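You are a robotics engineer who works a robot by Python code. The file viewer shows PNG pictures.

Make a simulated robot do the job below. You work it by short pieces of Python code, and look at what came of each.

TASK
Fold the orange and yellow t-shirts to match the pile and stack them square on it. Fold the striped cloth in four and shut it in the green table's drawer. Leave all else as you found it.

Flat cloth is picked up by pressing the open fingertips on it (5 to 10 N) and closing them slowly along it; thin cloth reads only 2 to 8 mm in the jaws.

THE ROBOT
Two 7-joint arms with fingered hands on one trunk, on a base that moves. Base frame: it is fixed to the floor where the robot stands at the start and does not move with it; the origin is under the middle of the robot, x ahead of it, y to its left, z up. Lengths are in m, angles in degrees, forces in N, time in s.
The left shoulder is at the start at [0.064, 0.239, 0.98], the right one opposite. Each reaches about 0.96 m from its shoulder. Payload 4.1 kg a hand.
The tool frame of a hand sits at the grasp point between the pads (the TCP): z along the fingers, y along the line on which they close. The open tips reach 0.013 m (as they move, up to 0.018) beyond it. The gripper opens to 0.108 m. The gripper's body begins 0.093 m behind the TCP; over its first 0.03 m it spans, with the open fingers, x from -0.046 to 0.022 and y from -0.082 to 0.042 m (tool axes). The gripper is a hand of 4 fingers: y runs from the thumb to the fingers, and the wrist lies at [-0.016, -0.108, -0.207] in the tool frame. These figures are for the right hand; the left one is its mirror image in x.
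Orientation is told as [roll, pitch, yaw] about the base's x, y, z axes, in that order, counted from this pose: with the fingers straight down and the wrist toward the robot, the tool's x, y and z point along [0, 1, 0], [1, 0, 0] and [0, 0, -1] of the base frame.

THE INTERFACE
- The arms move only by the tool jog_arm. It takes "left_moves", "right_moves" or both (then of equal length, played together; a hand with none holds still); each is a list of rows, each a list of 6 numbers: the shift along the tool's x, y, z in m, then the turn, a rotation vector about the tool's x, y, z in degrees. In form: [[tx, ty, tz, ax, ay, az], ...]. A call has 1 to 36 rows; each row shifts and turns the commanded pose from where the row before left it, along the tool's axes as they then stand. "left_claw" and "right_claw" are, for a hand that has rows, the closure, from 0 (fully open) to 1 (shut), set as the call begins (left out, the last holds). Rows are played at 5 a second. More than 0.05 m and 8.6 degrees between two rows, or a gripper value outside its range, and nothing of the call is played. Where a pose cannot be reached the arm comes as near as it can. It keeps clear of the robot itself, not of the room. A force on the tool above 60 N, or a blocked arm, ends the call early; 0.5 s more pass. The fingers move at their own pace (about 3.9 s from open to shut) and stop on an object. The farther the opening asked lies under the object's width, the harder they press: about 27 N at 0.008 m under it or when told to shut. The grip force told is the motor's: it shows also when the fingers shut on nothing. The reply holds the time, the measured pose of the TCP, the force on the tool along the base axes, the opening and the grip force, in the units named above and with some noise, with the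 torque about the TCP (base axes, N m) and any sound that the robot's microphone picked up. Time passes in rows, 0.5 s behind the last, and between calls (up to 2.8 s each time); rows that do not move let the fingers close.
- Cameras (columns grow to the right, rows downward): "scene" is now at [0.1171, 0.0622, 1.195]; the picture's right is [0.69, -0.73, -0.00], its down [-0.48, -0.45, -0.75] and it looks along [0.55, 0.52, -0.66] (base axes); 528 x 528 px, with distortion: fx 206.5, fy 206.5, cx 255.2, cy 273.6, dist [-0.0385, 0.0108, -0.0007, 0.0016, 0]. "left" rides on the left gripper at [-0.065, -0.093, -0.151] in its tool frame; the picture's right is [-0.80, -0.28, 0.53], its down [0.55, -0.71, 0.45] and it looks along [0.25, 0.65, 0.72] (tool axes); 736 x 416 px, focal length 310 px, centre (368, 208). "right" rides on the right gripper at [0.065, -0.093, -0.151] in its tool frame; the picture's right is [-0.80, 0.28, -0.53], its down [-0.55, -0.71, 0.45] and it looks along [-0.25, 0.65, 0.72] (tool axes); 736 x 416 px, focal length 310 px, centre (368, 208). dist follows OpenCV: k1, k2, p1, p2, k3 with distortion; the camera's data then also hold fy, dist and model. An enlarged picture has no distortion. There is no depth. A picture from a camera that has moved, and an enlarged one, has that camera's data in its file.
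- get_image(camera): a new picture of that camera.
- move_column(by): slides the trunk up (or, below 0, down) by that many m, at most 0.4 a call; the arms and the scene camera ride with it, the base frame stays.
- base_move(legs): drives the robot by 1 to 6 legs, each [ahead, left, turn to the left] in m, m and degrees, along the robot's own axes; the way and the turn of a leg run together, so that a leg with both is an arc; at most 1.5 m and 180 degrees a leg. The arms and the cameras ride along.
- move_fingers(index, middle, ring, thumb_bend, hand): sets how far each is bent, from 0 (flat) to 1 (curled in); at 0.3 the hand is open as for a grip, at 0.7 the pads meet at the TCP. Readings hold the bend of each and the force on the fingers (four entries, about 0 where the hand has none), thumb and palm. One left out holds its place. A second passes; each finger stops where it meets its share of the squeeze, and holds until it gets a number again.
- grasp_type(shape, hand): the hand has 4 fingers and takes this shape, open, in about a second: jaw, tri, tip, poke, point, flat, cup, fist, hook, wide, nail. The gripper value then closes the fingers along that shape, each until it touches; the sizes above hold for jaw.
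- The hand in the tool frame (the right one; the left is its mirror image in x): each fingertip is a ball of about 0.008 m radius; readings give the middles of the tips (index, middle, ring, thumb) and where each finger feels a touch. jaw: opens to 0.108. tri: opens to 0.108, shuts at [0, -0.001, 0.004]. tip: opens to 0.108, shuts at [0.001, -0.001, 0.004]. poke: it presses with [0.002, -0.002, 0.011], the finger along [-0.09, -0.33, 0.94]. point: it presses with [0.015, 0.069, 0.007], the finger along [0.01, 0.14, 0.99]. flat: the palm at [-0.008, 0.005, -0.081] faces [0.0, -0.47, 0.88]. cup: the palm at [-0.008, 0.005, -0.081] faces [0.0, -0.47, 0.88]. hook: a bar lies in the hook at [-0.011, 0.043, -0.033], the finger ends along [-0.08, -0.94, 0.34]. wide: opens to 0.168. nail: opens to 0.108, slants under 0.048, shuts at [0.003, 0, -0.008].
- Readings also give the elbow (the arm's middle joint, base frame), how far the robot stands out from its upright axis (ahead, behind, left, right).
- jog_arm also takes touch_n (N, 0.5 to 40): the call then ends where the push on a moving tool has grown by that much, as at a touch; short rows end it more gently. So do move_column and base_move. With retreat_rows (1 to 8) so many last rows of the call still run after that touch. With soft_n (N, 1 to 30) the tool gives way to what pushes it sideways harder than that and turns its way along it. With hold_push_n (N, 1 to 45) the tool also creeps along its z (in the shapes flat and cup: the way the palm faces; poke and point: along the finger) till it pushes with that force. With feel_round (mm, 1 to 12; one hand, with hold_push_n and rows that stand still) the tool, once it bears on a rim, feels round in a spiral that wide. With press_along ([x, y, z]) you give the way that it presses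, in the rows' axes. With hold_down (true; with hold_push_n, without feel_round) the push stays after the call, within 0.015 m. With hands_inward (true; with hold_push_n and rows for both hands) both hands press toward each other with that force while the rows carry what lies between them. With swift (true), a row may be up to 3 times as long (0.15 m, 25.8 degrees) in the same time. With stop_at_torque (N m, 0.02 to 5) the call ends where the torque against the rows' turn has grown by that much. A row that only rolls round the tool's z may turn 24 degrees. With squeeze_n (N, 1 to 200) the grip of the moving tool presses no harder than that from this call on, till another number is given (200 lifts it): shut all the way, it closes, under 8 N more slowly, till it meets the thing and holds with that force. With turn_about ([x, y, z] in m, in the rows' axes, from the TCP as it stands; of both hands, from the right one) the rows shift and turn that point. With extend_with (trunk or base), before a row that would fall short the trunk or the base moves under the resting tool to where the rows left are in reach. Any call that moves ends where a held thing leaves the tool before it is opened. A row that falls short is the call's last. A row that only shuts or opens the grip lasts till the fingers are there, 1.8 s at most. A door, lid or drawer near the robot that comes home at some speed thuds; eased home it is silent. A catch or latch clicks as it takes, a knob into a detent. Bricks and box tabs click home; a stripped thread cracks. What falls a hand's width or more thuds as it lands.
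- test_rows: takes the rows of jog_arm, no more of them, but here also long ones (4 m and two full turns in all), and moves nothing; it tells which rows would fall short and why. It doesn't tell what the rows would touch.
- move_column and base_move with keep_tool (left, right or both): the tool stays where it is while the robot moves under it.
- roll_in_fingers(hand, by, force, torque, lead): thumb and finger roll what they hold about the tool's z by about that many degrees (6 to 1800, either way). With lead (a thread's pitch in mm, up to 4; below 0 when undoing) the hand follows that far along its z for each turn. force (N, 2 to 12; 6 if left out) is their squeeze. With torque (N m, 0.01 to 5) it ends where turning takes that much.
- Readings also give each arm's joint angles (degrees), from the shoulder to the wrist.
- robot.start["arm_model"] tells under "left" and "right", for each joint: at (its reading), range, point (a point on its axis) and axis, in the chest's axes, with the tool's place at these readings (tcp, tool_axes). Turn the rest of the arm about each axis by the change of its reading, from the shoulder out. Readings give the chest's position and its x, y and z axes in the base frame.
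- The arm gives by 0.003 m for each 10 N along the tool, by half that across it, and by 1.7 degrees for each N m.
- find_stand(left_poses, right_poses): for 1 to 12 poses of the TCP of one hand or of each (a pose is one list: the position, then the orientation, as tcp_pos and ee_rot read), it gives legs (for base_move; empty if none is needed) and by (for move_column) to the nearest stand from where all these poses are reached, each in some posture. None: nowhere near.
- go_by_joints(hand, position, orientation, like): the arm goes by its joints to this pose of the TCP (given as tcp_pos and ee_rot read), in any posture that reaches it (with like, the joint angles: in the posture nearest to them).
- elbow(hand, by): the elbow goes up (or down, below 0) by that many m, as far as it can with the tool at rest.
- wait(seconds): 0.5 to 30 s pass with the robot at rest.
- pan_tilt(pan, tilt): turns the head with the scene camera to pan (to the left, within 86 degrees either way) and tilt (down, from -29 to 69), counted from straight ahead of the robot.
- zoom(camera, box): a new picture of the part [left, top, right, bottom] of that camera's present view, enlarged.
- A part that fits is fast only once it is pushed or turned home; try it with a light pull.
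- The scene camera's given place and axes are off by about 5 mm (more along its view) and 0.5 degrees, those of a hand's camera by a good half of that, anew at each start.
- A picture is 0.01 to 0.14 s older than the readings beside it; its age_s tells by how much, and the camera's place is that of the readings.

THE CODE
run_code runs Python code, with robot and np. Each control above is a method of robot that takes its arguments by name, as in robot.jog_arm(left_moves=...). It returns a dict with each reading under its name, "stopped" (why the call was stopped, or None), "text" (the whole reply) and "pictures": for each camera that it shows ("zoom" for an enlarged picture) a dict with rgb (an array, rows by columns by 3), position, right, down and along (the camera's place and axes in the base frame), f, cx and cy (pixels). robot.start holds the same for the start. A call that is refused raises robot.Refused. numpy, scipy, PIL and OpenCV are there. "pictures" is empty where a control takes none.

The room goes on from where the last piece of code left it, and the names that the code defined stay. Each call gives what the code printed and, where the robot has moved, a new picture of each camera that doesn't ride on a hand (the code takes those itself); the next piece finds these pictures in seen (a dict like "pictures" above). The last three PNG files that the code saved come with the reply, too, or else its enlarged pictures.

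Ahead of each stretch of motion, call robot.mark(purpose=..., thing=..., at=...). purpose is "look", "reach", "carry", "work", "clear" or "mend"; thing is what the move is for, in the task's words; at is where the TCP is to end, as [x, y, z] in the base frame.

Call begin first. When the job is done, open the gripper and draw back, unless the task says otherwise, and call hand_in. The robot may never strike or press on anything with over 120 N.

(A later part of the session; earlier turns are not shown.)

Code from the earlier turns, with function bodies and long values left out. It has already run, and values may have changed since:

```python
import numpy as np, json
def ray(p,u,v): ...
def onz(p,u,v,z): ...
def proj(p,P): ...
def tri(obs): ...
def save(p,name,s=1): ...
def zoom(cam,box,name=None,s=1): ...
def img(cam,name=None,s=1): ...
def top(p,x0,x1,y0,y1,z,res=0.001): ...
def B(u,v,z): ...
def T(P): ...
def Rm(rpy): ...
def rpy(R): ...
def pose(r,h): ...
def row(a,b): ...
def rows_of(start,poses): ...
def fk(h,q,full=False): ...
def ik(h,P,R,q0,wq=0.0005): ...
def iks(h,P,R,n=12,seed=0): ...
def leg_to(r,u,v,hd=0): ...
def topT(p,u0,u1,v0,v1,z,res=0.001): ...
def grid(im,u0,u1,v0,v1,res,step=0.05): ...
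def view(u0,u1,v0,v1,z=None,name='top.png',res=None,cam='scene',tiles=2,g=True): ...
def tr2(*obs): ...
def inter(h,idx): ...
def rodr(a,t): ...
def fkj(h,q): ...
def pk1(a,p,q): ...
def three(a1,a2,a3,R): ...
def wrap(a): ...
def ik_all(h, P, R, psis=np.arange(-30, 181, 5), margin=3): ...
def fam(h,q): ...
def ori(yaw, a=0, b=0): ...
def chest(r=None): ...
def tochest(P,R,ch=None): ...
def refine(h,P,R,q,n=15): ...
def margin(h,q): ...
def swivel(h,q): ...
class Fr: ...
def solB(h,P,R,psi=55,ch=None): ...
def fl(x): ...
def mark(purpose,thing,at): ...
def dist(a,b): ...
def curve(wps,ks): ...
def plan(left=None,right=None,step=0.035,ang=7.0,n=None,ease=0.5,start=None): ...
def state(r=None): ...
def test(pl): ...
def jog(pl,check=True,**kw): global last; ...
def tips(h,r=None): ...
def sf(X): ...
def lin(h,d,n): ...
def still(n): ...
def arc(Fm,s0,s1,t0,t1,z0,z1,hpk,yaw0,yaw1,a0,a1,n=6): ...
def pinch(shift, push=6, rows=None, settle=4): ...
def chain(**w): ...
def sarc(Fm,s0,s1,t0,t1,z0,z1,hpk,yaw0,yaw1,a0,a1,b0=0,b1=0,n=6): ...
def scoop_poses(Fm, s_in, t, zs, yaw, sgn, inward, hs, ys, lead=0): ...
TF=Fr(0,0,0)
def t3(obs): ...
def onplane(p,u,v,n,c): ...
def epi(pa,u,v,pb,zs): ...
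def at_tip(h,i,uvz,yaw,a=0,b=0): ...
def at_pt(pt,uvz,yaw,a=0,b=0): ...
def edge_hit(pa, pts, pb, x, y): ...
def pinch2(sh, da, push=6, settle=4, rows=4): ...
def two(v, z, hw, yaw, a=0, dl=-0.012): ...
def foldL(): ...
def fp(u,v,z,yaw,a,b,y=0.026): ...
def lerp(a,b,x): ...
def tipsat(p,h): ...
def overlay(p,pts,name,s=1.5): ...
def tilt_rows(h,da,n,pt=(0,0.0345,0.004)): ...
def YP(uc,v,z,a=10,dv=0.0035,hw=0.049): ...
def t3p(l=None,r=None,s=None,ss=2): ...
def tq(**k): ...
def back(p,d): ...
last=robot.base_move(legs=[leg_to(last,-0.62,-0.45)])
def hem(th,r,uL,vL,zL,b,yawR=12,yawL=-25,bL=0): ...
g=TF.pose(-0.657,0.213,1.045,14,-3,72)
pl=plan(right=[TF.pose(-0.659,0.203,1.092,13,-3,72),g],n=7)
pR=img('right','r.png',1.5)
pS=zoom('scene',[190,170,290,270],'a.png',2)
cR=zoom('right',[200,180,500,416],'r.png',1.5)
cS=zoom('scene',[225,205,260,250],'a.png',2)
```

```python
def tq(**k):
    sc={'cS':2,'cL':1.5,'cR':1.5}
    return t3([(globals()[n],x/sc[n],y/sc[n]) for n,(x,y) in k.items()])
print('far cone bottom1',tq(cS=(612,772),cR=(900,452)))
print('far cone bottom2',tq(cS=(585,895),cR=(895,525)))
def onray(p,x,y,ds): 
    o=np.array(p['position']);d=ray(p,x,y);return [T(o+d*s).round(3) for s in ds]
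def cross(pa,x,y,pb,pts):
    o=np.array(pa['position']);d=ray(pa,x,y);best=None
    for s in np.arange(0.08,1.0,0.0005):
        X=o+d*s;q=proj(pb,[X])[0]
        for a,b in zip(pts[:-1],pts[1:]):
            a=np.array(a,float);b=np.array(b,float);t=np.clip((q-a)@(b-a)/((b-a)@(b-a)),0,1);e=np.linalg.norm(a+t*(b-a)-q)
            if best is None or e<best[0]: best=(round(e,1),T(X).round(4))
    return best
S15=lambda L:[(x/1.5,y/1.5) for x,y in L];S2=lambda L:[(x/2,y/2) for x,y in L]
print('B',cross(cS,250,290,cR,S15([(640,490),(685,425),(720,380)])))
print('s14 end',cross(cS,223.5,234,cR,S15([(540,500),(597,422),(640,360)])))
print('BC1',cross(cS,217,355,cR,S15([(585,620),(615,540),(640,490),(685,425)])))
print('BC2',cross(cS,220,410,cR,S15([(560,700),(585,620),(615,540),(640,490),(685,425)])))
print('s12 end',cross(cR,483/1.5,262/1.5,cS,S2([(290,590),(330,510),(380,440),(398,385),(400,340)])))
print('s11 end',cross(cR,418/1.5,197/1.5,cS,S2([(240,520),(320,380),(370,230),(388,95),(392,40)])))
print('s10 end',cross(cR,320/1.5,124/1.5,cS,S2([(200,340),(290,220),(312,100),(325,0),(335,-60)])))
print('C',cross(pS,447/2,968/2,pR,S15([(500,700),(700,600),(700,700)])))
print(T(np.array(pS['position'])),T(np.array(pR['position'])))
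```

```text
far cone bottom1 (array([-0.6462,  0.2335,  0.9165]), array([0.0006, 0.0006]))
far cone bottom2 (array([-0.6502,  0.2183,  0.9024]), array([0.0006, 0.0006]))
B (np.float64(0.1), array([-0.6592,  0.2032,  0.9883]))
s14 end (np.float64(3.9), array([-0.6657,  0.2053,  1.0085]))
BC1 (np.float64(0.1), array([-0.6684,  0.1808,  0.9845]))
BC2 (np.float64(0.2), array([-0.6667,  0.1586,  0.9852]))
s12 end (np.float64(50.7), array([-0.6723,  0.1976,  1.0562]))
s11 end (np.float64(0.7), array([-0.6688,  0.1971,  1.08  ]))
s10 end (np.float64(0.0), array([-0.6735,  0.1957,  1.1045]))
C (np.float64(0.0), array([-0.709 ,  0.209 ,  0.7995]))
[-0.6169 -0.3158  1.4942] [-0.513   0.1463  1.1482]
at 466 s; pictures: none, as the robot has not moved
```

```python
gL=TF.pose(-0.70,0.19,1.283,-72,-5,-10);gR=TF.pose(-0.598,0.178,1.022,22,-3,76)
mark('mend','striped cloth',gR)
jog(plan(left=[TF.pose(-0.70,0.19,1.28,-42,-5,-10),gL],right=[TF.pose(-0.615,0.205,1.04,17,-3,73),gR],ang=5.5))
pL=img('left','l.png',1.5);pR=img('right','r.png',1.5);pS=zoom('scene',[180,160,300,280],'a.png',2)
```

```text
10 rows: ok
L uvz [-0.6998  0.1895  1.2827] yaw -72 a -5 F [1.5, -0.8, -1.3] w 0.0 gf 26.5 ff [0.0, 0.0, 0.0, 0.1, 0.0, 0.1] q [68, 39, -19, 98, 95, -96, 0]
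R uvz [-0.5979  0.1783  1.0218] yaw 22 a -3 F [-1.9, 1.0, 3.3] w 0.0365 gf 0.0 ff [0.0, 0.0, 0.1, 0.0, 0.0, 0.0] q [70, 50, -104, 96, 58, 30, 93]
t 468.9 stopped None {"left joints allow a turn about the tool's z of": [70.0, -200.0], "right joints allow a turn about the tool's z of": [60.0, -80.0]} chest z 1.2991
at 469 s; pictures: scene, l.png, r.png, a.png
```

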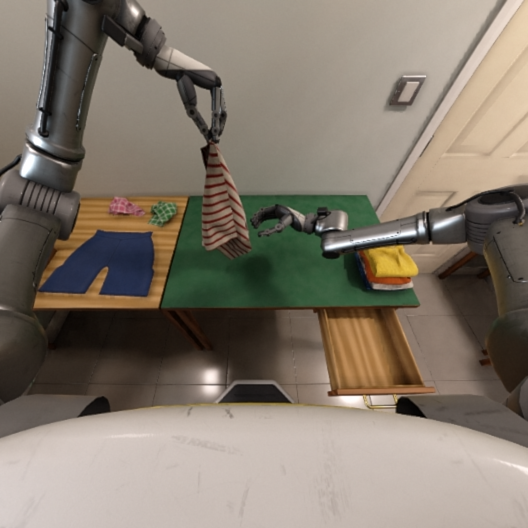

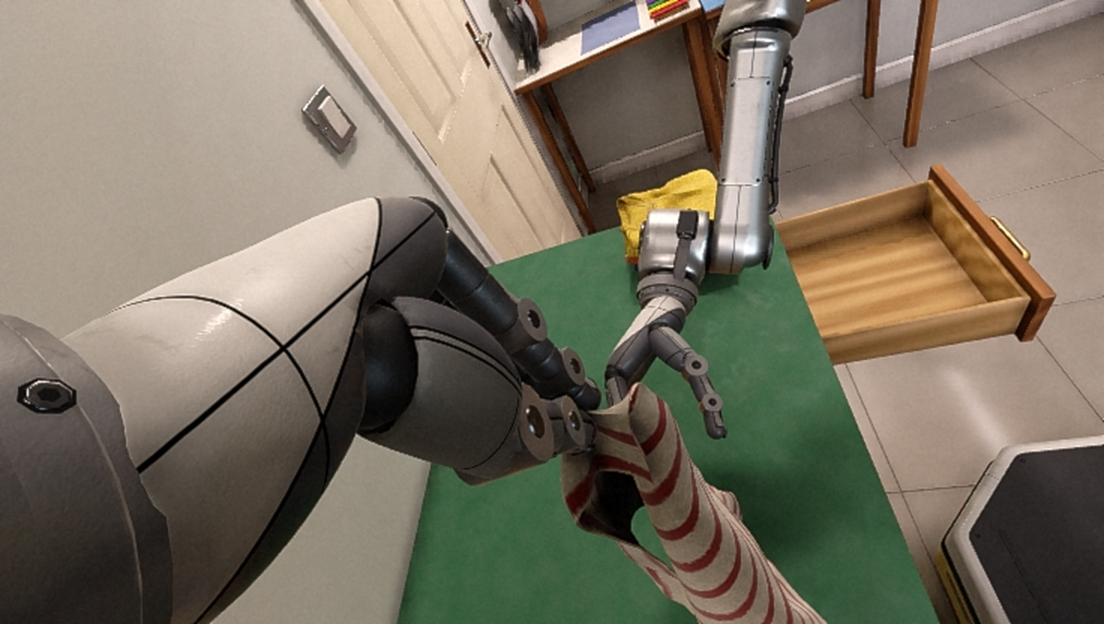

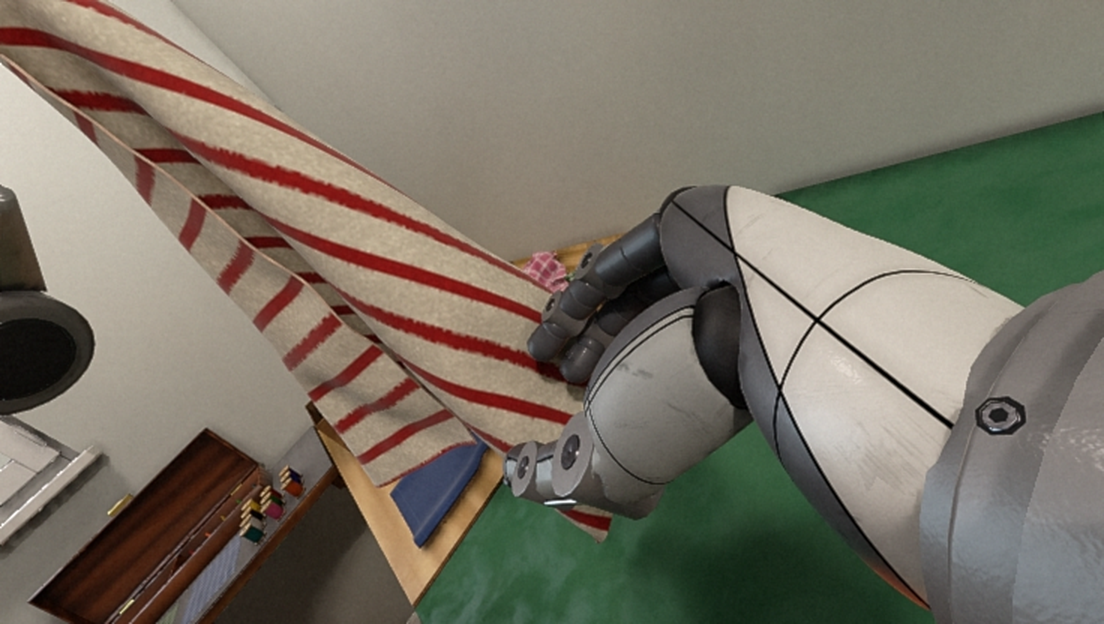

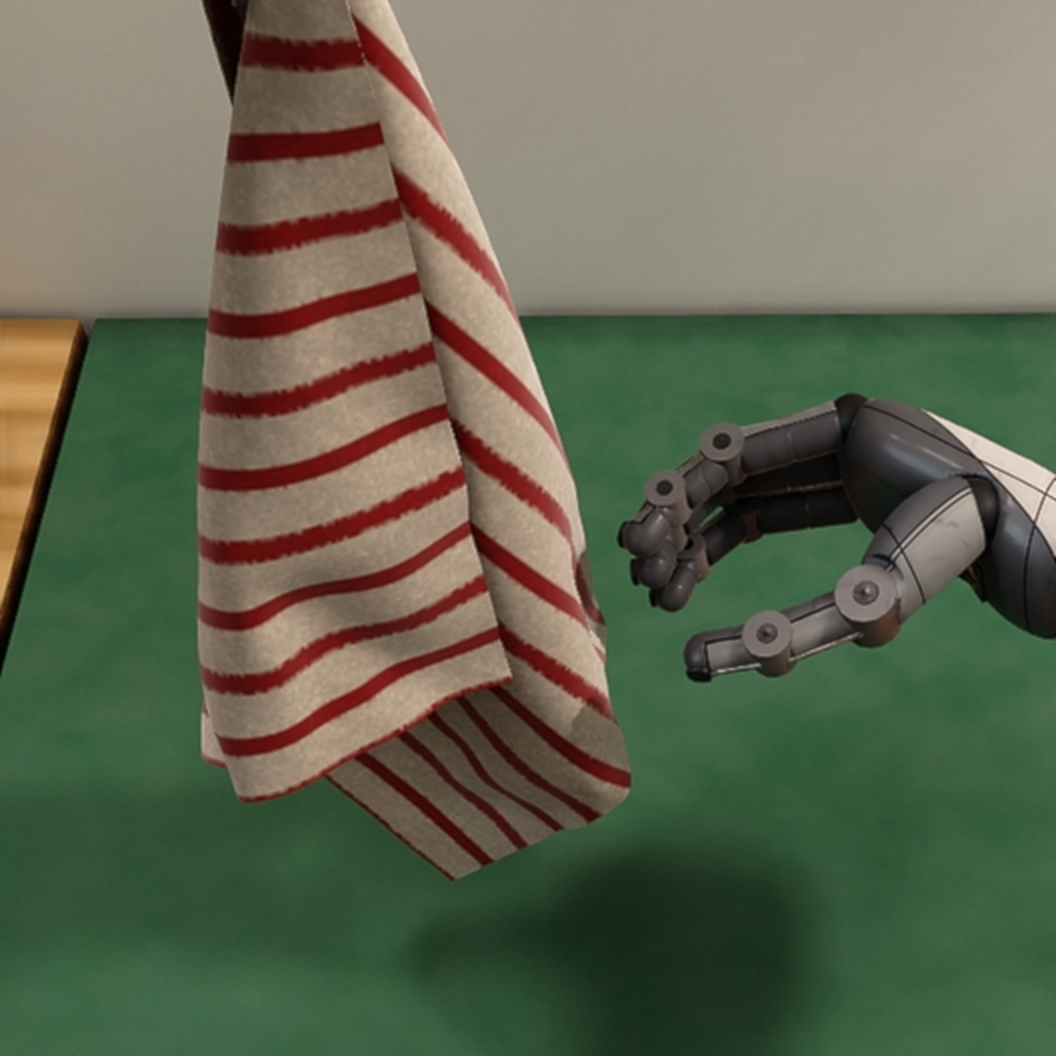

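```python
cR=zoom('right',[150,130,400,350],'r.png',1.5);cS=zoom('scene',[210,205,260,255],'a.png',2)
pR=img('right');pS=zoom('scene',[180,160,300,280])
for nm,r_,s_ in [('s10',(297,278),(447,410)),('s11',(338,318),(462,478)),('s12',(378,349),(472,530)),('s13',(415,384),(486,583)),('s14',(450,414),(499,635)),('B',(480,441),(511,681))]:
    print(nm,t3p(None,r_,s_))
```

```text
s10 (array([-0.681 ,  0.1634,  1.1195]), array([0.0003, 0.0003]))
s11 (array([-0.6784,  0.161 ,  1.0944]), array([0.0007, 0.0007]))
s12 (array([-0.6773,  0.1619,  1.0711]), array([0.0006, 0.0006]))
s13 (array([-0.6743,  0.1606,  1.0468]), array([0.0002, 0.0002]))
s14 (array([-0.6716,  0.1598,  1.0227]), array([0.0002, 0.0002]))
B (array([-0.6689,  0.1585,  1.0005]), array([0.0006, 0.0006]))
at 469 s; pictures: r.png, a.png
```

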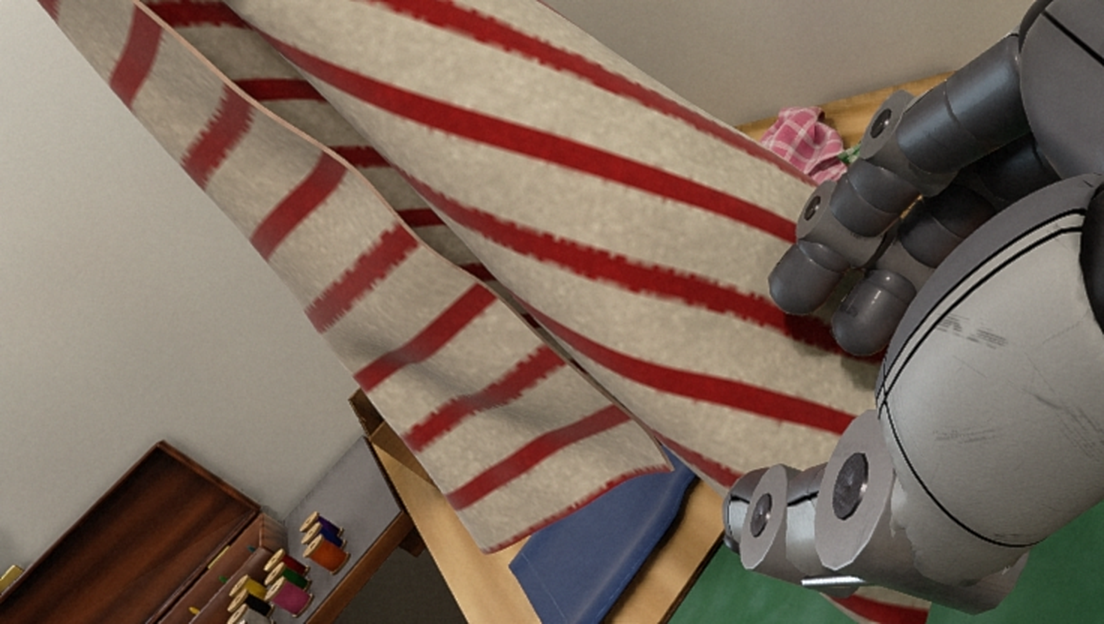

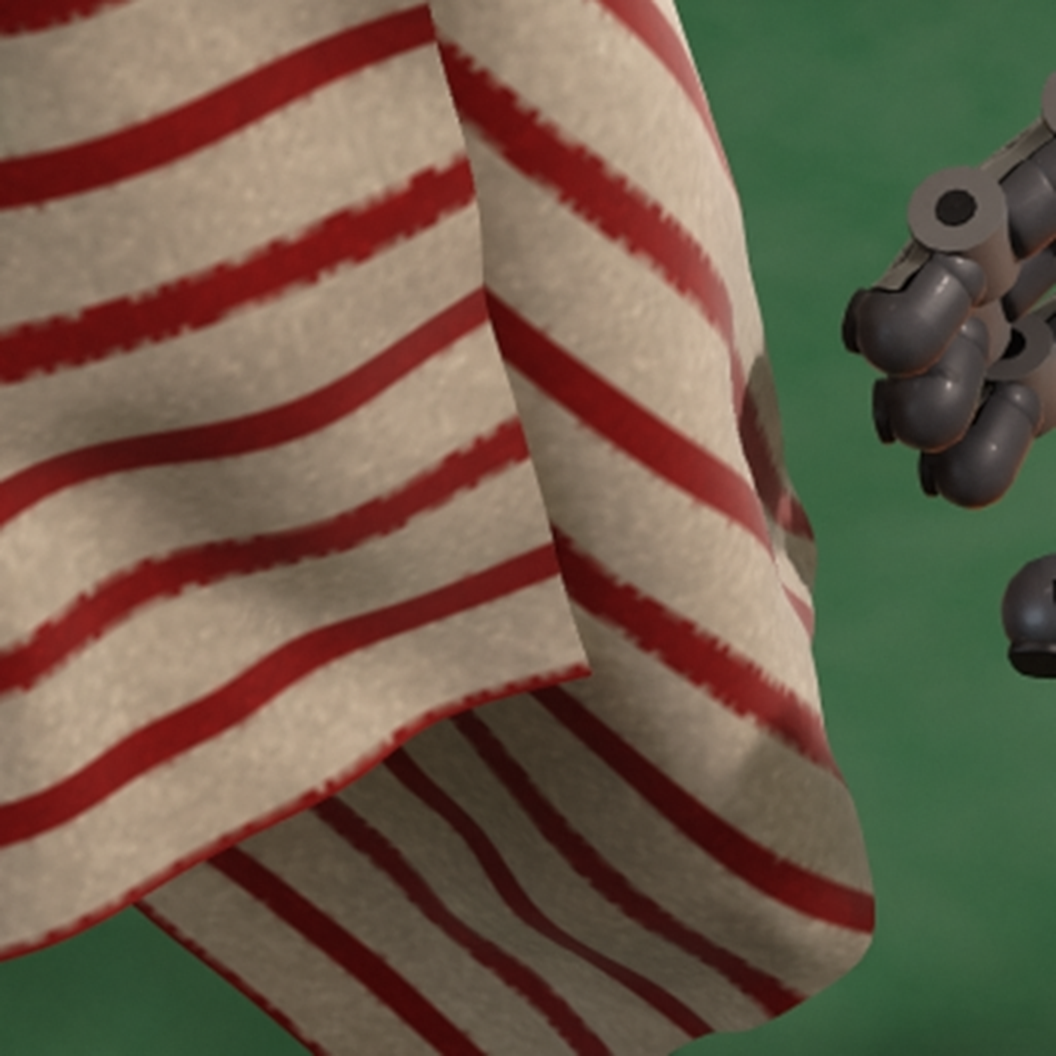

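```python
T2=S15([(400,175),(450,215),(520,245),(620,270),(720,295),(800,325),(870,355)])
T3=S15([(520,305),(560,335),(620,365),(700,385),(780,403),(855,422),(950,460)])
T4=S15([(645,425),(680,452),(735,480),(800,505),(900,540)])
for nm,Tn,pts in (('T2',T2,[(455,80),(540,150),(620,210),(700,285),(735,345)]),('T3',T3,[(495,318),(560,372),(640,430),(720,488),(765,535)]),('T4',T4,[(560,555),(620,605),(700,655),(780,712)])):
    for x,y in pts: print(nm,cross(cS,x/2,y/2,cR,Tn))
s14=S15([(625,413),(560,432),(500,468),(450,505)]);s15=S15([(672,467),(630,478),(560,515),(487,553)])
for x,y in [(450,595),(330,640),(200,715),(100,775)]: print('s14',cross(cS,x/2,y/2,cR,s14))
for x,y in [(470,705),(330,790),(150,893)]: print('s15',cross(cS,x/2,y/2,cR,s15))
print(tips('right').round(4))
```

```text
T2 (np.float64(0.4), array([-0.6797,  0.1705,  1.1036]))
T2 (np.float64(0.2), array([-0.6689,  0.1696,  1.0923]))
T2 (np.float64(0.2), array([-0.6587,  0.173 ,  1.0787]))
T2 (np.float64(0.1), array([-0.6488,  0.1843,  1.055 ]))
T2 (np.float64(0.2), array([-0.6447,  0.195 ,  1.0336]))
T3 (np.float64(6.4), array([-0.6775,  0.1667,  1.0646]))
T3 (np.float64(0.4), array([-0.6686,  0.1644,  1.0564]))
T3 (np.float64(0.3), array([-0.6579,  0.1662,  1.0433]))
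T3 (np.float64(0.1), array([-0.647 ,  0.1738,  1.0242]))
T3 (np.float64(0.2), array([-0.6409,  0.183 ,  1.0053]))
T4 (np.float64(11.5), array([-0.6714,  0.1644,  1.0197]))
T4 (np.float64(0.2), array([-0.6626,  0.1609,  1.0124]))
T4 (np.float64(0.0), array([-0.651 ,  0.1622,  1.0001]))
T4 (np.float64(0.2), array([-0.6392,  0.1674,  0.9816]))
s14 (np.float64(0.0), array([-0.6868,  0.1497,  1.0261]))
s14 (np.float64(0.1), array([-0.7045,  0.1429,  1.0239]))
s14 (np.float64(0.1), array([-0.7227,  0.1284,  1.0235]))
s14 (np.float64(0.0), array([-0.7367,  0.1183,  1.0217]))
s15 (np.float64(0.0), array([-0.6863,  0.1519,  1.0002]))
s15 (np.float64(0.1), array([-0.7062,  0.1314,  1.0036]))
s15 (np.float64(0.1), array([-0.7316,  0.1115,  1.0034]))
[[-0.6129  0.1996  1.0308]
 [-0.6096  0.2037  1.0124]
 [-0.602   0.2058  0.9961]
 [-0.5898  0.1517  1.0177]]
at 469 s; pictures: none, as the robot has not moved
```

```python
F=lambda u,v,z=1.017,yaw=22: fp(u,v,z,yaw,-3,76,0.028)
w=[F(-0.619,0.160),F(-0.642,0.154),F(-0.655,0.168),F(-0.667,0.180)]
mark('mend','striped cloth',w[-1])
jog(plan(right=w,step=0.013,ease=0.3))
print(tips('right').round(4))
pL=img('left','l.png',1.5);pR=img('right','r.png',1.5);pS=zoom('scene',[200,190,280,270],'a.png',2)
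```

```text
9 rows: ok
L uvz [-0.7001  0.1896  1.2827] yaw -72 a -5 F [0.9, -0.3, -1.6] w 0.0 gf 26.8 ff [0.1, 0.1, 0.0, 0.0, 0.0, 0.0] q [68, 39, -19, 98, 95, -96, 0]
R uvz [-0.6531  0.1561  1.0157] yaw 22 a -3 F [-1.1, 0.1, 3.4] w 0.0365 gf 0.0 ff [0.0, 0.0, 0.0, 0.0, 0.0, 0.0] q [64, 47, -95, 101, 66, 20, 82]
t 471.4 stopped None {"right joints allow a turn about the tool's z of": [170.0, -100.0]} chest z 1.2992
[[-0.6681  0.1773  1.0247]
 [-0.6649  0.1814  1.0063]
 [-0.6573  0.1836  0.99  ]
 [-0.6449  0.1295  1.0116]]
at 473 s; pictures: scene, l.png, r.png, a.png
```

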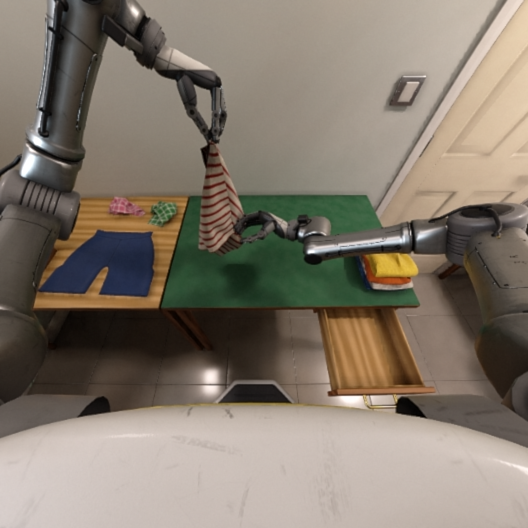

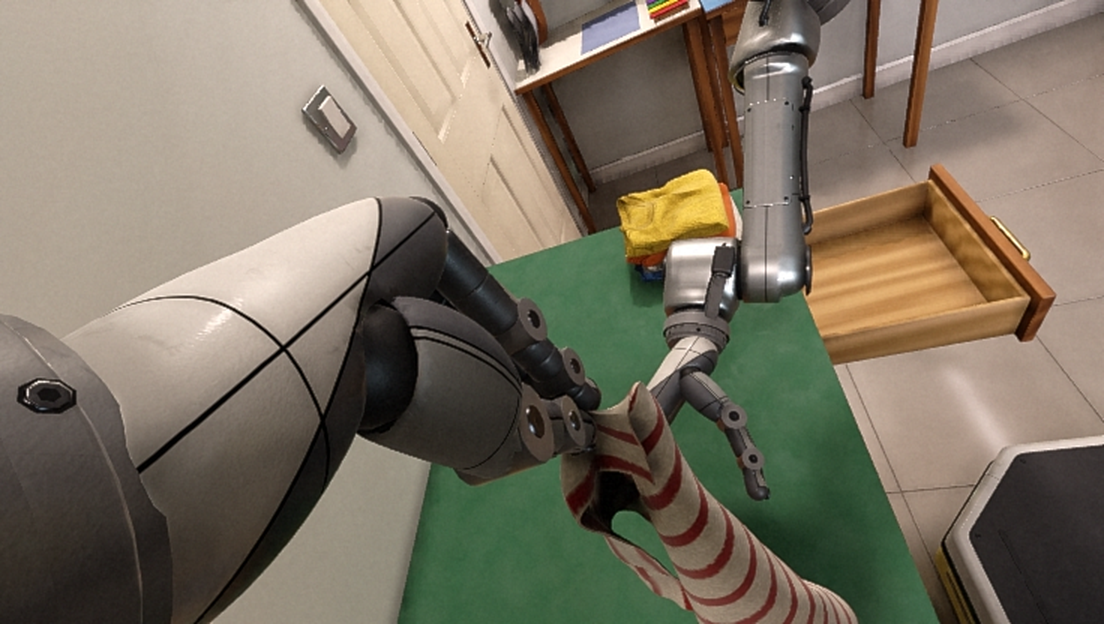

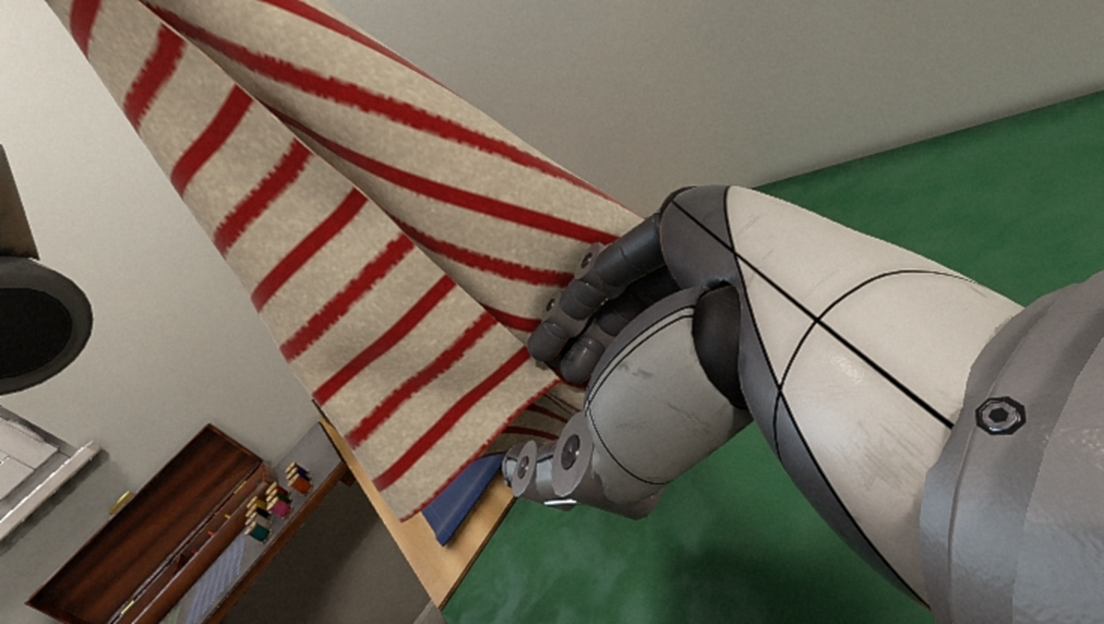

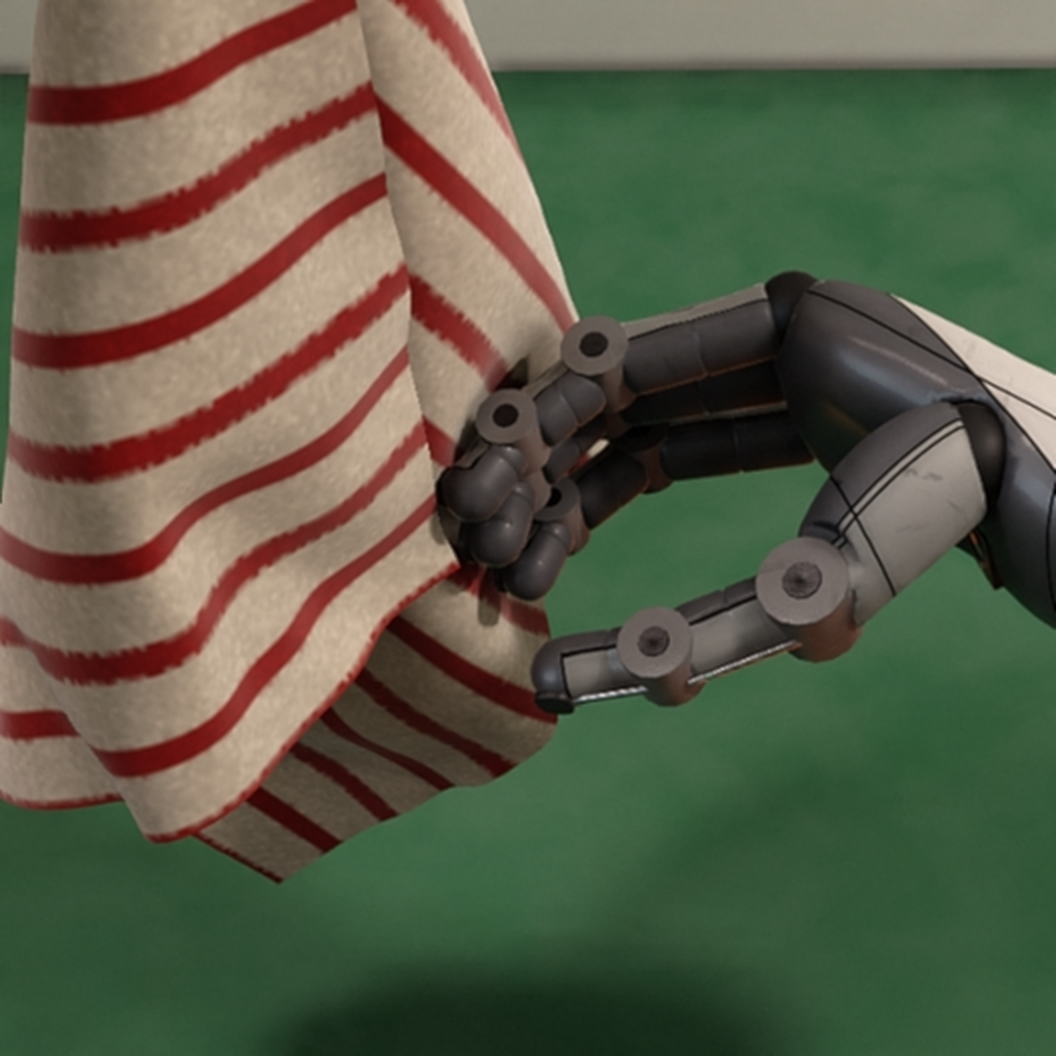

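```python
for nm,r_,s_ in [('s11',(407,240),(407,275)),('s12',(450,280),(409,355)),('s13',(492,318),(423,430)),('s14',(527,352),(435,505)),('B',(558,381),(458,566)),('index',(545,345),(468,492)),('middle',(578,368),(492,540))]:
    print(nm,t3p(None,r_,s_))
cR=zoom('right',[300,180,420,290],'r.png',1.5);cS=zoom('scene',[224,214,250,240],'a.png',2)
```

```text
s11 (array([-0.6833,  0.1738,  1.0951]), array([0.0007, 0.0007]))
s12 (array([-0.6854,  0.1753,  1.0711]), array([0.0006, 0.0006]))
s13 (array([-0.6846,  0.1766,  1.0464]), array([0.0001, 0.0001]))
s14 (array([-0.6839,  0.1765,  1.0226]), array([0.0003, 0.0003]))
B (array([-0.6799,  0.1758,  1.0024]), array([0.0003, 0.0003]))
index (array([-0.6761,  0.1824,  1.0211]), array([0.0003, 0.0003]))
middle (array([-0.6716,  0.1846,  1.0025]), array([0.0002, 0.0002]))
at 475 s; pictures: r.png, a.png
```

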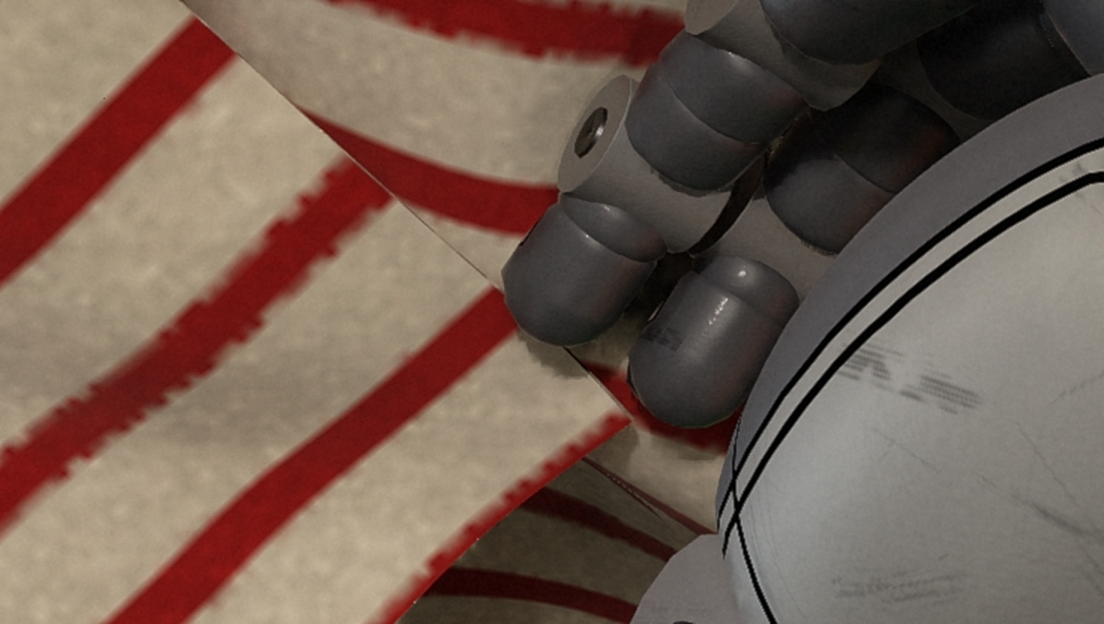

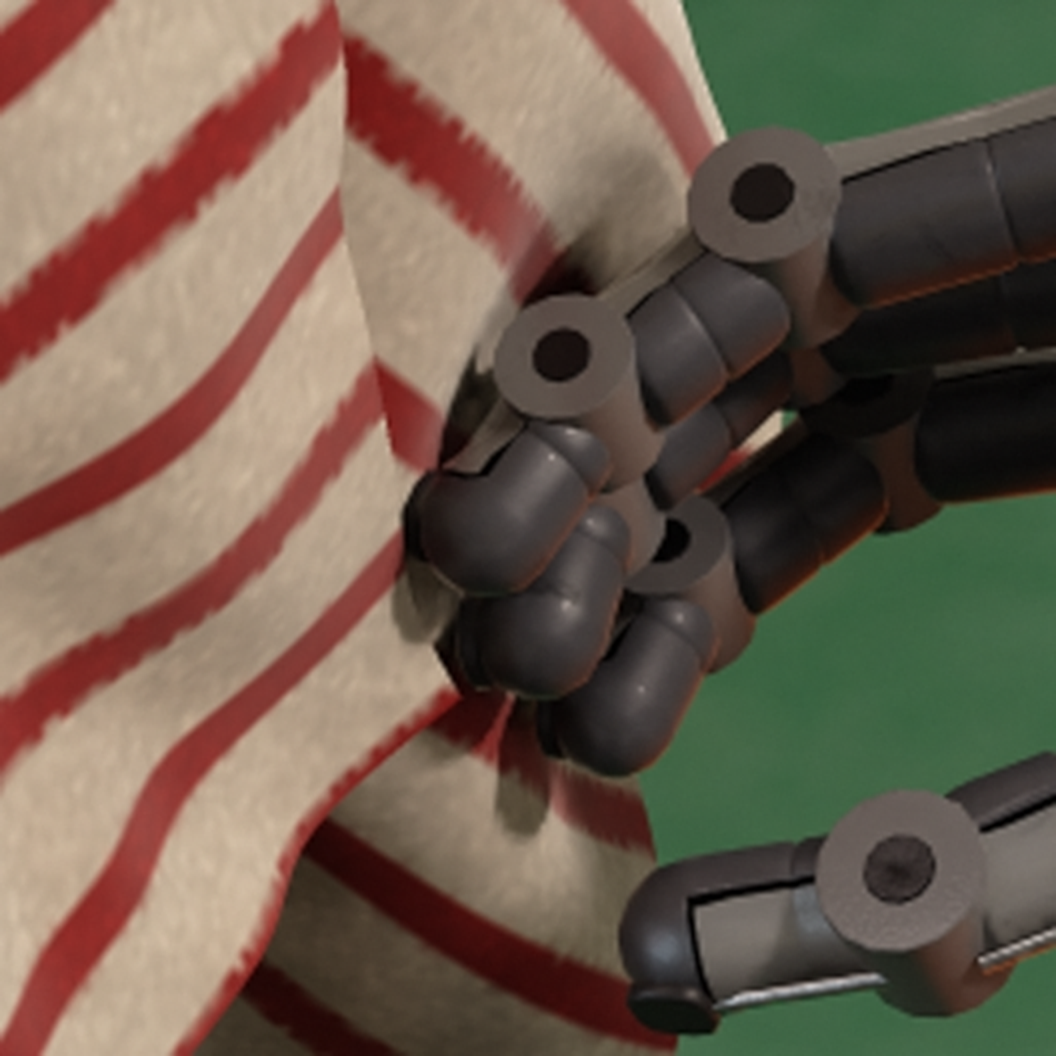

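```python
w=[F(-0.659,0.178,0.998,19),F(-0.664,0.174,0.977,14),F(-0.693,0.176,0.975,8)]
mark('mend','striped cloth',w[-1])
jog(plan(right=w,step=0.013,ease=0.3))
print(tips('right').round(4))
pR=img('right','r.png',1.5);pS=zoom('scene',[200,190,280,270],'a.png',2)
```

```text
7 rows: ok
L uvz [-0.7007  0.1895  1.2825] yaw -72 a -5 F [1.5, 0.5, -1.1] w 0.0 gf 26.7 ff [0.1, 0.0, 0.0, 0.1, 0.1, 0.0] q [68, 39, -19, 98, 95, -95, -1]
R uvz [-0.6852  0.1484  0.9741] yaw 8 a -3 F [-1.2, 0.0, 2.9] w 0.0365 gf 0.1 ff [0.1, 0.0, 0.1, 0.0, 0.0, 0.0] q [24, 26, -46, 104, 51, -20, 64]
t 476.5 stopped None {"right joints allow a turn about the tool's z of": [150.0, -360.0]} chest z 1.2994
[[-0.6947  0.1727  0.9832]
 [-0.6904  0.1759  0.9648]
 [-0.6825  0.1762  0.9484]
 [-0.6838  0.1206  0.9699]]
at 477 s; pictures: scene, r.png, a.png
```

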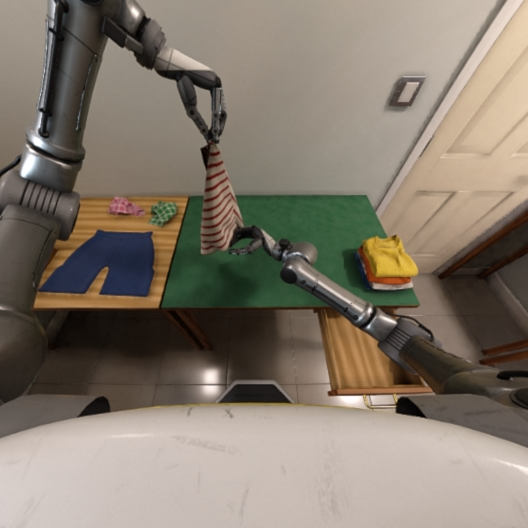

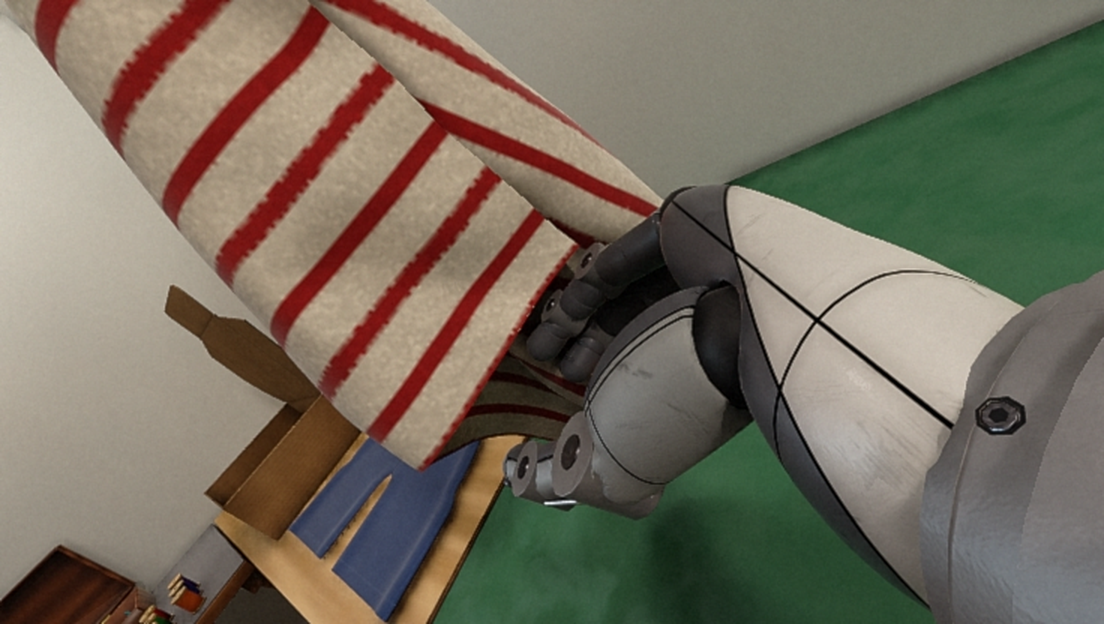

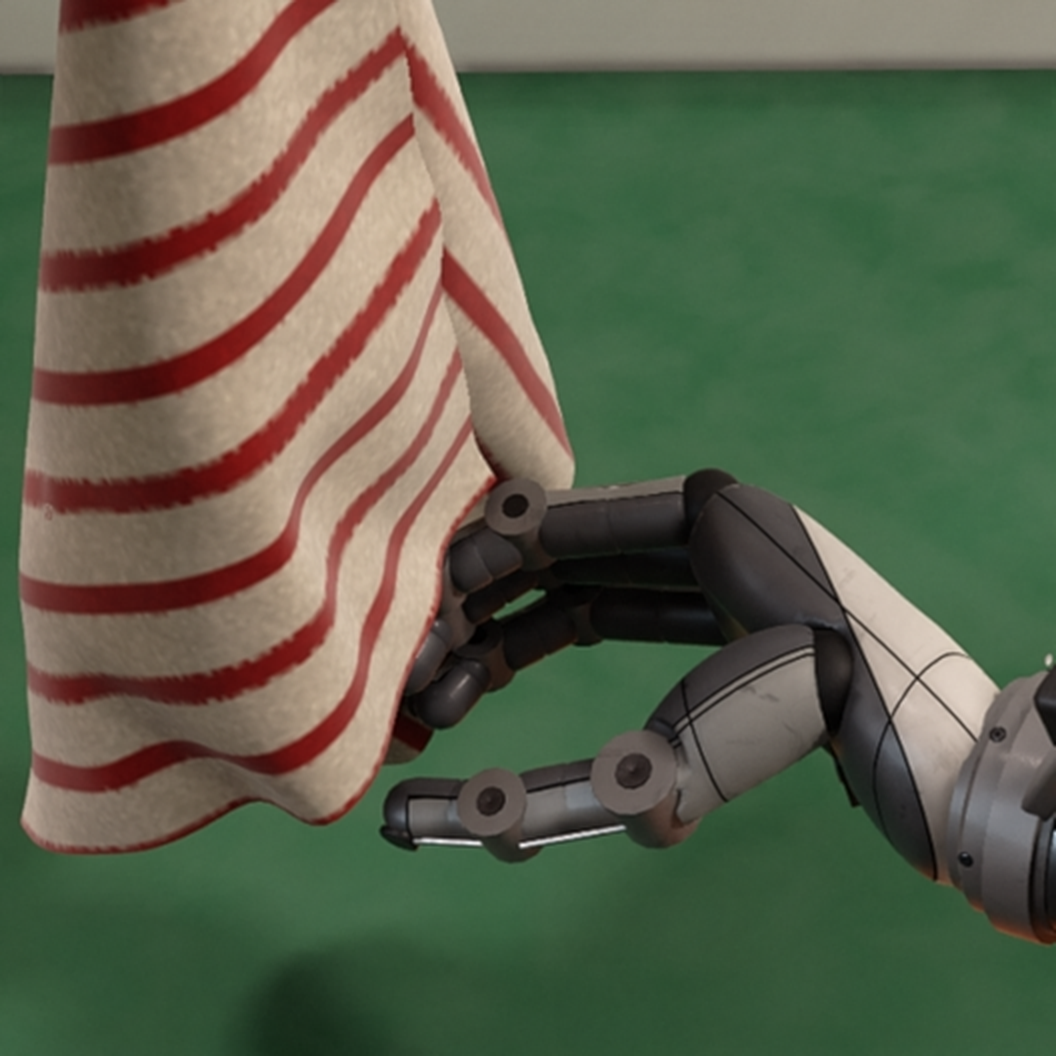

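```python
print(T(np.array(last['right_elbow'])))
print('B',t3p(None,(578,246),(497,478)),'s14',t3p(None,(540,213),(472,420)))
edge=S15([(578,246),(552,277),(530,310),(510,345),(485,380),(455,425),(425,468)])
for x,y in [(470,512),(447,550),(437,610),(412,665),(398,715),(375,780)]: print(cross(pS,x/2,y/2,pR,edge))
print('index',t3p(None,(545,345),(425,655)),'PIP',t3p(None,(586,261),(516,505)))
cR=zoom('right',[300,120,440,280],'r.png',1.5)
```

```text
[-0.2418 -0.1941  0.988 ]
B (array([-0.6705,  0.2038,  1.007 ]), array([0.0014, 0.0014])) s14 (array([-0.6751,  0.2034,  1.0271]), array([0.0017, 0.0017]))
(np.float64(0.1), array([-0.6774,  0.1899,  1.0068]))
(np.float64(0.2), array([-0.6829,  0.1787,  1.0047]))
(np.float64(0.2), array([-0.6846,  0.1593,  1.0033]))
(np.float64(0.0), array([-0.69  ,  0.1423,  1.0019]))
(np.float64(0.1), array([-0.6927,  0.1268,  1.001 ]))
(np.float64(0.0), array([-0.6971,  0.1071,  0.9999]))
index (array([-0.6892,  0.1676,  0.9848]), array([0.0045, 0.0045])) PIP (array([-0.666 ,  0.1976,  1.0028]), array([0.0009, 0.0009]))
at 479 s; pictures: r.png
```

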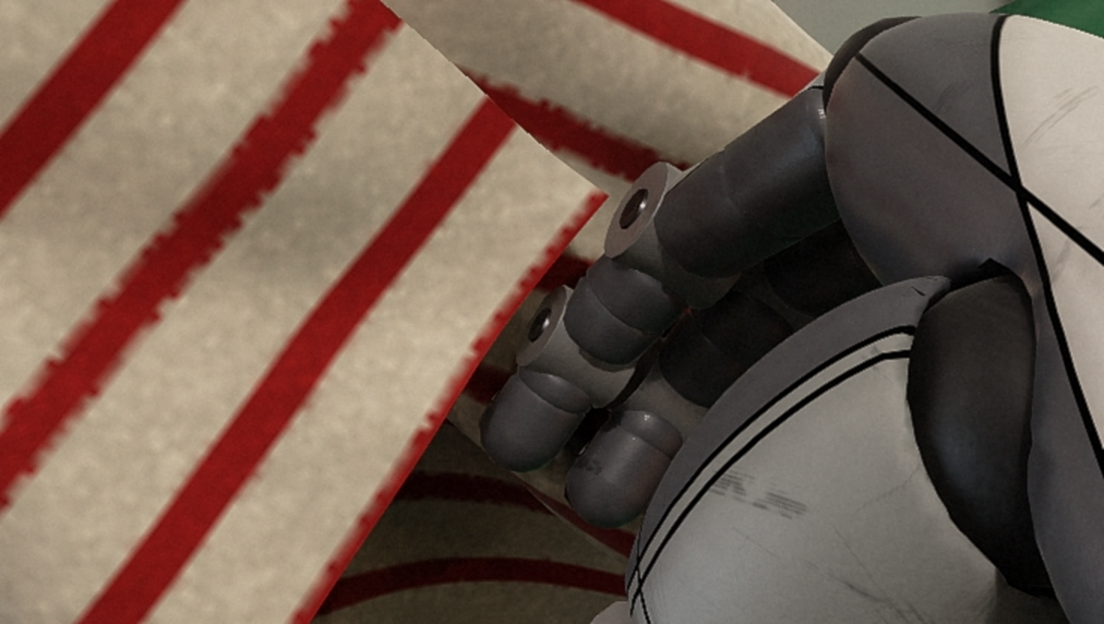

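```python
w=[F(-0.694,0.183,0.981,22),F(-0.693,0.186,0.998,27),F(-0.690,0.184,1.022,27)]
mark('mend','striped cloth',w[-1])
jog(plan(right=w,step=0.013,ang=5,ease=0.3))
print(tips('right').round(4))
pR=img('right','r.png',1.5);pS=zoom('scene',[200,190,280,270],'a.png',2)
```

```text
7 rows: ok
L uvz [-0.7     0.1899  1.2826] yaw -72 a -5 F [1.7, -1.1, -0.6] w 0.0 gf 27.1 ff [0.1, 0.0, 0.0, 0.1, 0.0, 0.0] q [68, 39, -19, 98, 95, -95, -1]
R uvz [-0.6745  0.1604  1.0221] yaw 27 a -3 F [-1.4, -0.7, 2.1] w 0.0365 gf 0.1 ff [0.0, 0.1, 0.1, 0.0, 0.0, 0.0] q [42, 34, -47, 96, 111, -31, 22]
t 480.4 stopped None {"right joints allow a turn about the tool's z of": [150.0, -80.0]} chest z 1.2997
[[-0.6912  0.1803  1.0311]
 [-0.6883  0.1847  1.0127]
 [-0.6809  0.1874  0.9963]
 [-0.6642  0.1345  1.018 ]]
at 481 s; pictures: scene, r.png, a.png
```

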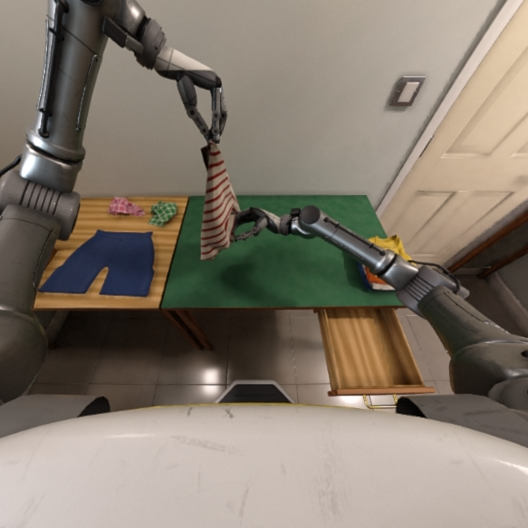

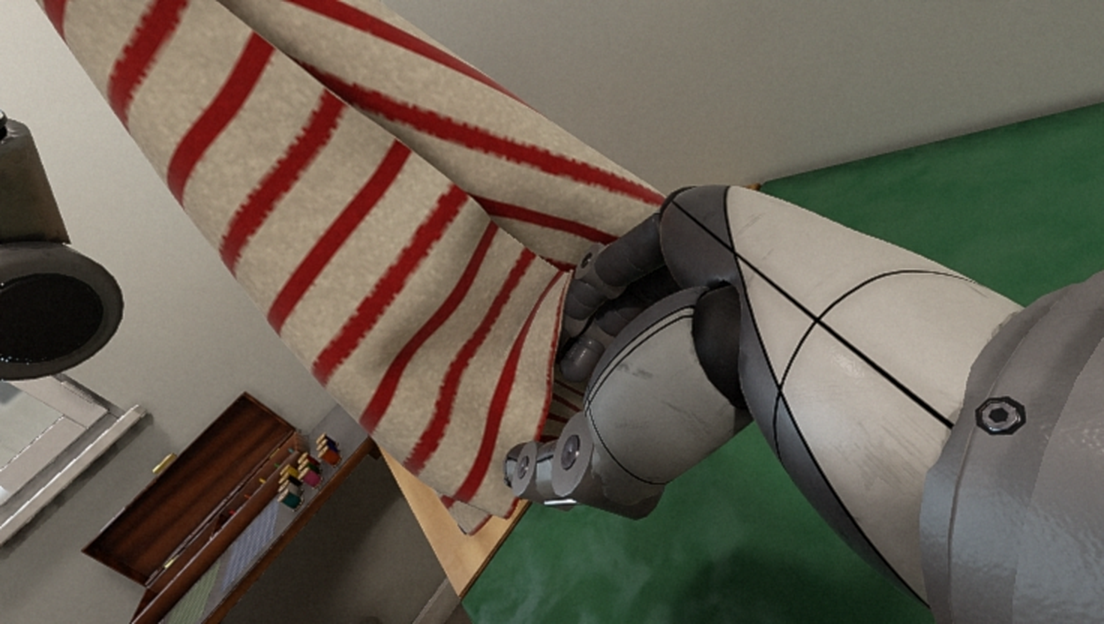

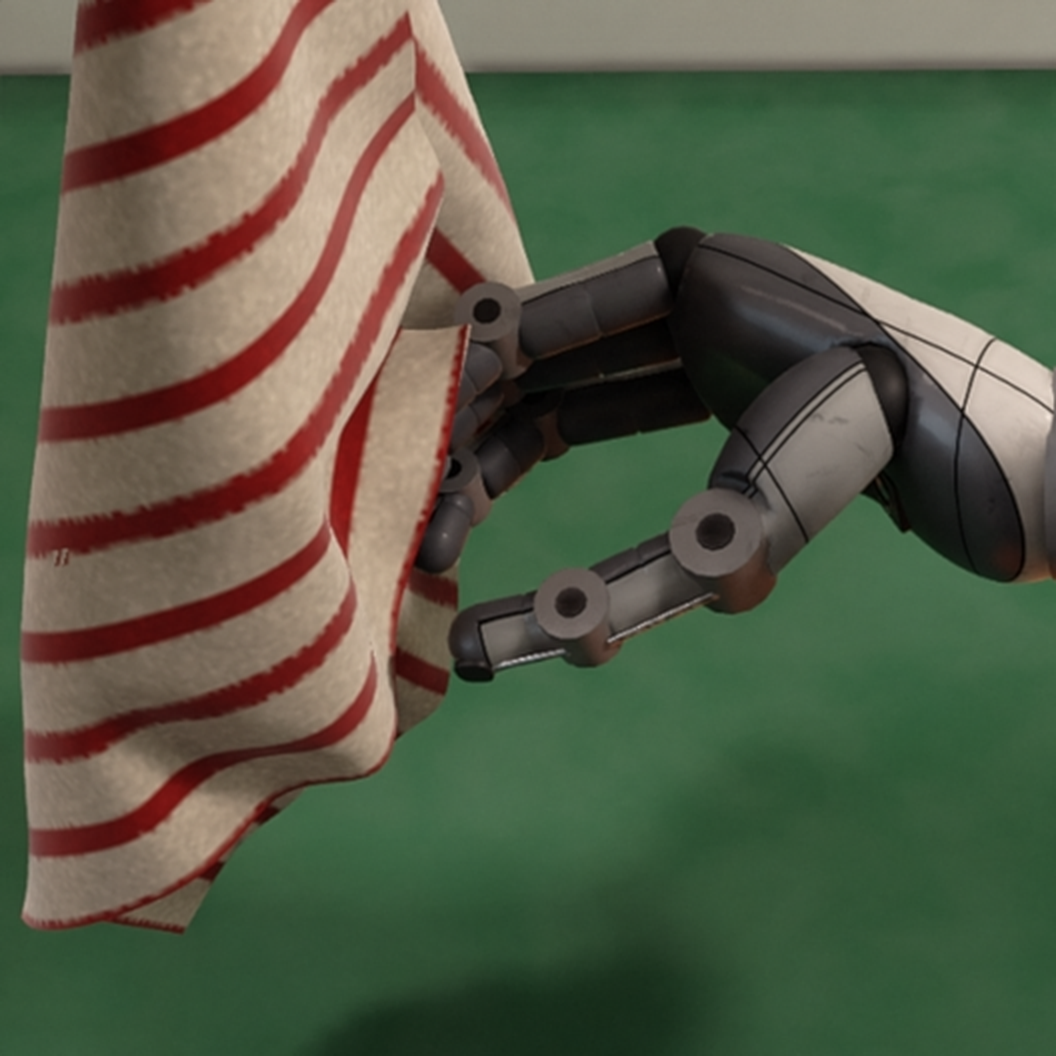

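```python
print('B',t3p(None,(571,272),(469,326)))
edge=S15([(571,272),(565,300),(560,330),(555,365),(552,400),(540,435),(525,480)])
for x,y in [(462,380),(448,450),(428,520),(405,580),(395,650),(395,720)]: print(cross(pS,x/2,y/2,pR,edge))
cR=zoom('right',[300,140,440,320],'r.png',1.5);cS=zoom('scene',[220,208,250,248],'a.png',2)
```

```text
B (array([-0.6746,  0.2076,  1.0513]), array([0.0002, 0.0002]))
(np.float64(0.1), array([-0.6765,  0.1972,  1.0438]))
(np.float64(0.3), array([-0.6802,  0.1844,  1.0331]))
(np.float64(0.1), array([-0.6857,  0.1733,  1.0206]))
(np.float64(0.1), array([-0.6919,  0.1634,  1.0101]))
(np.float64(0.0), array([-0.6942,  0.1475,  1.0021]))
(np.float64(5.4), array([-0.6942,  0.1322,  0.9936]))
at 483 s; pictures: r.png, a.png
```

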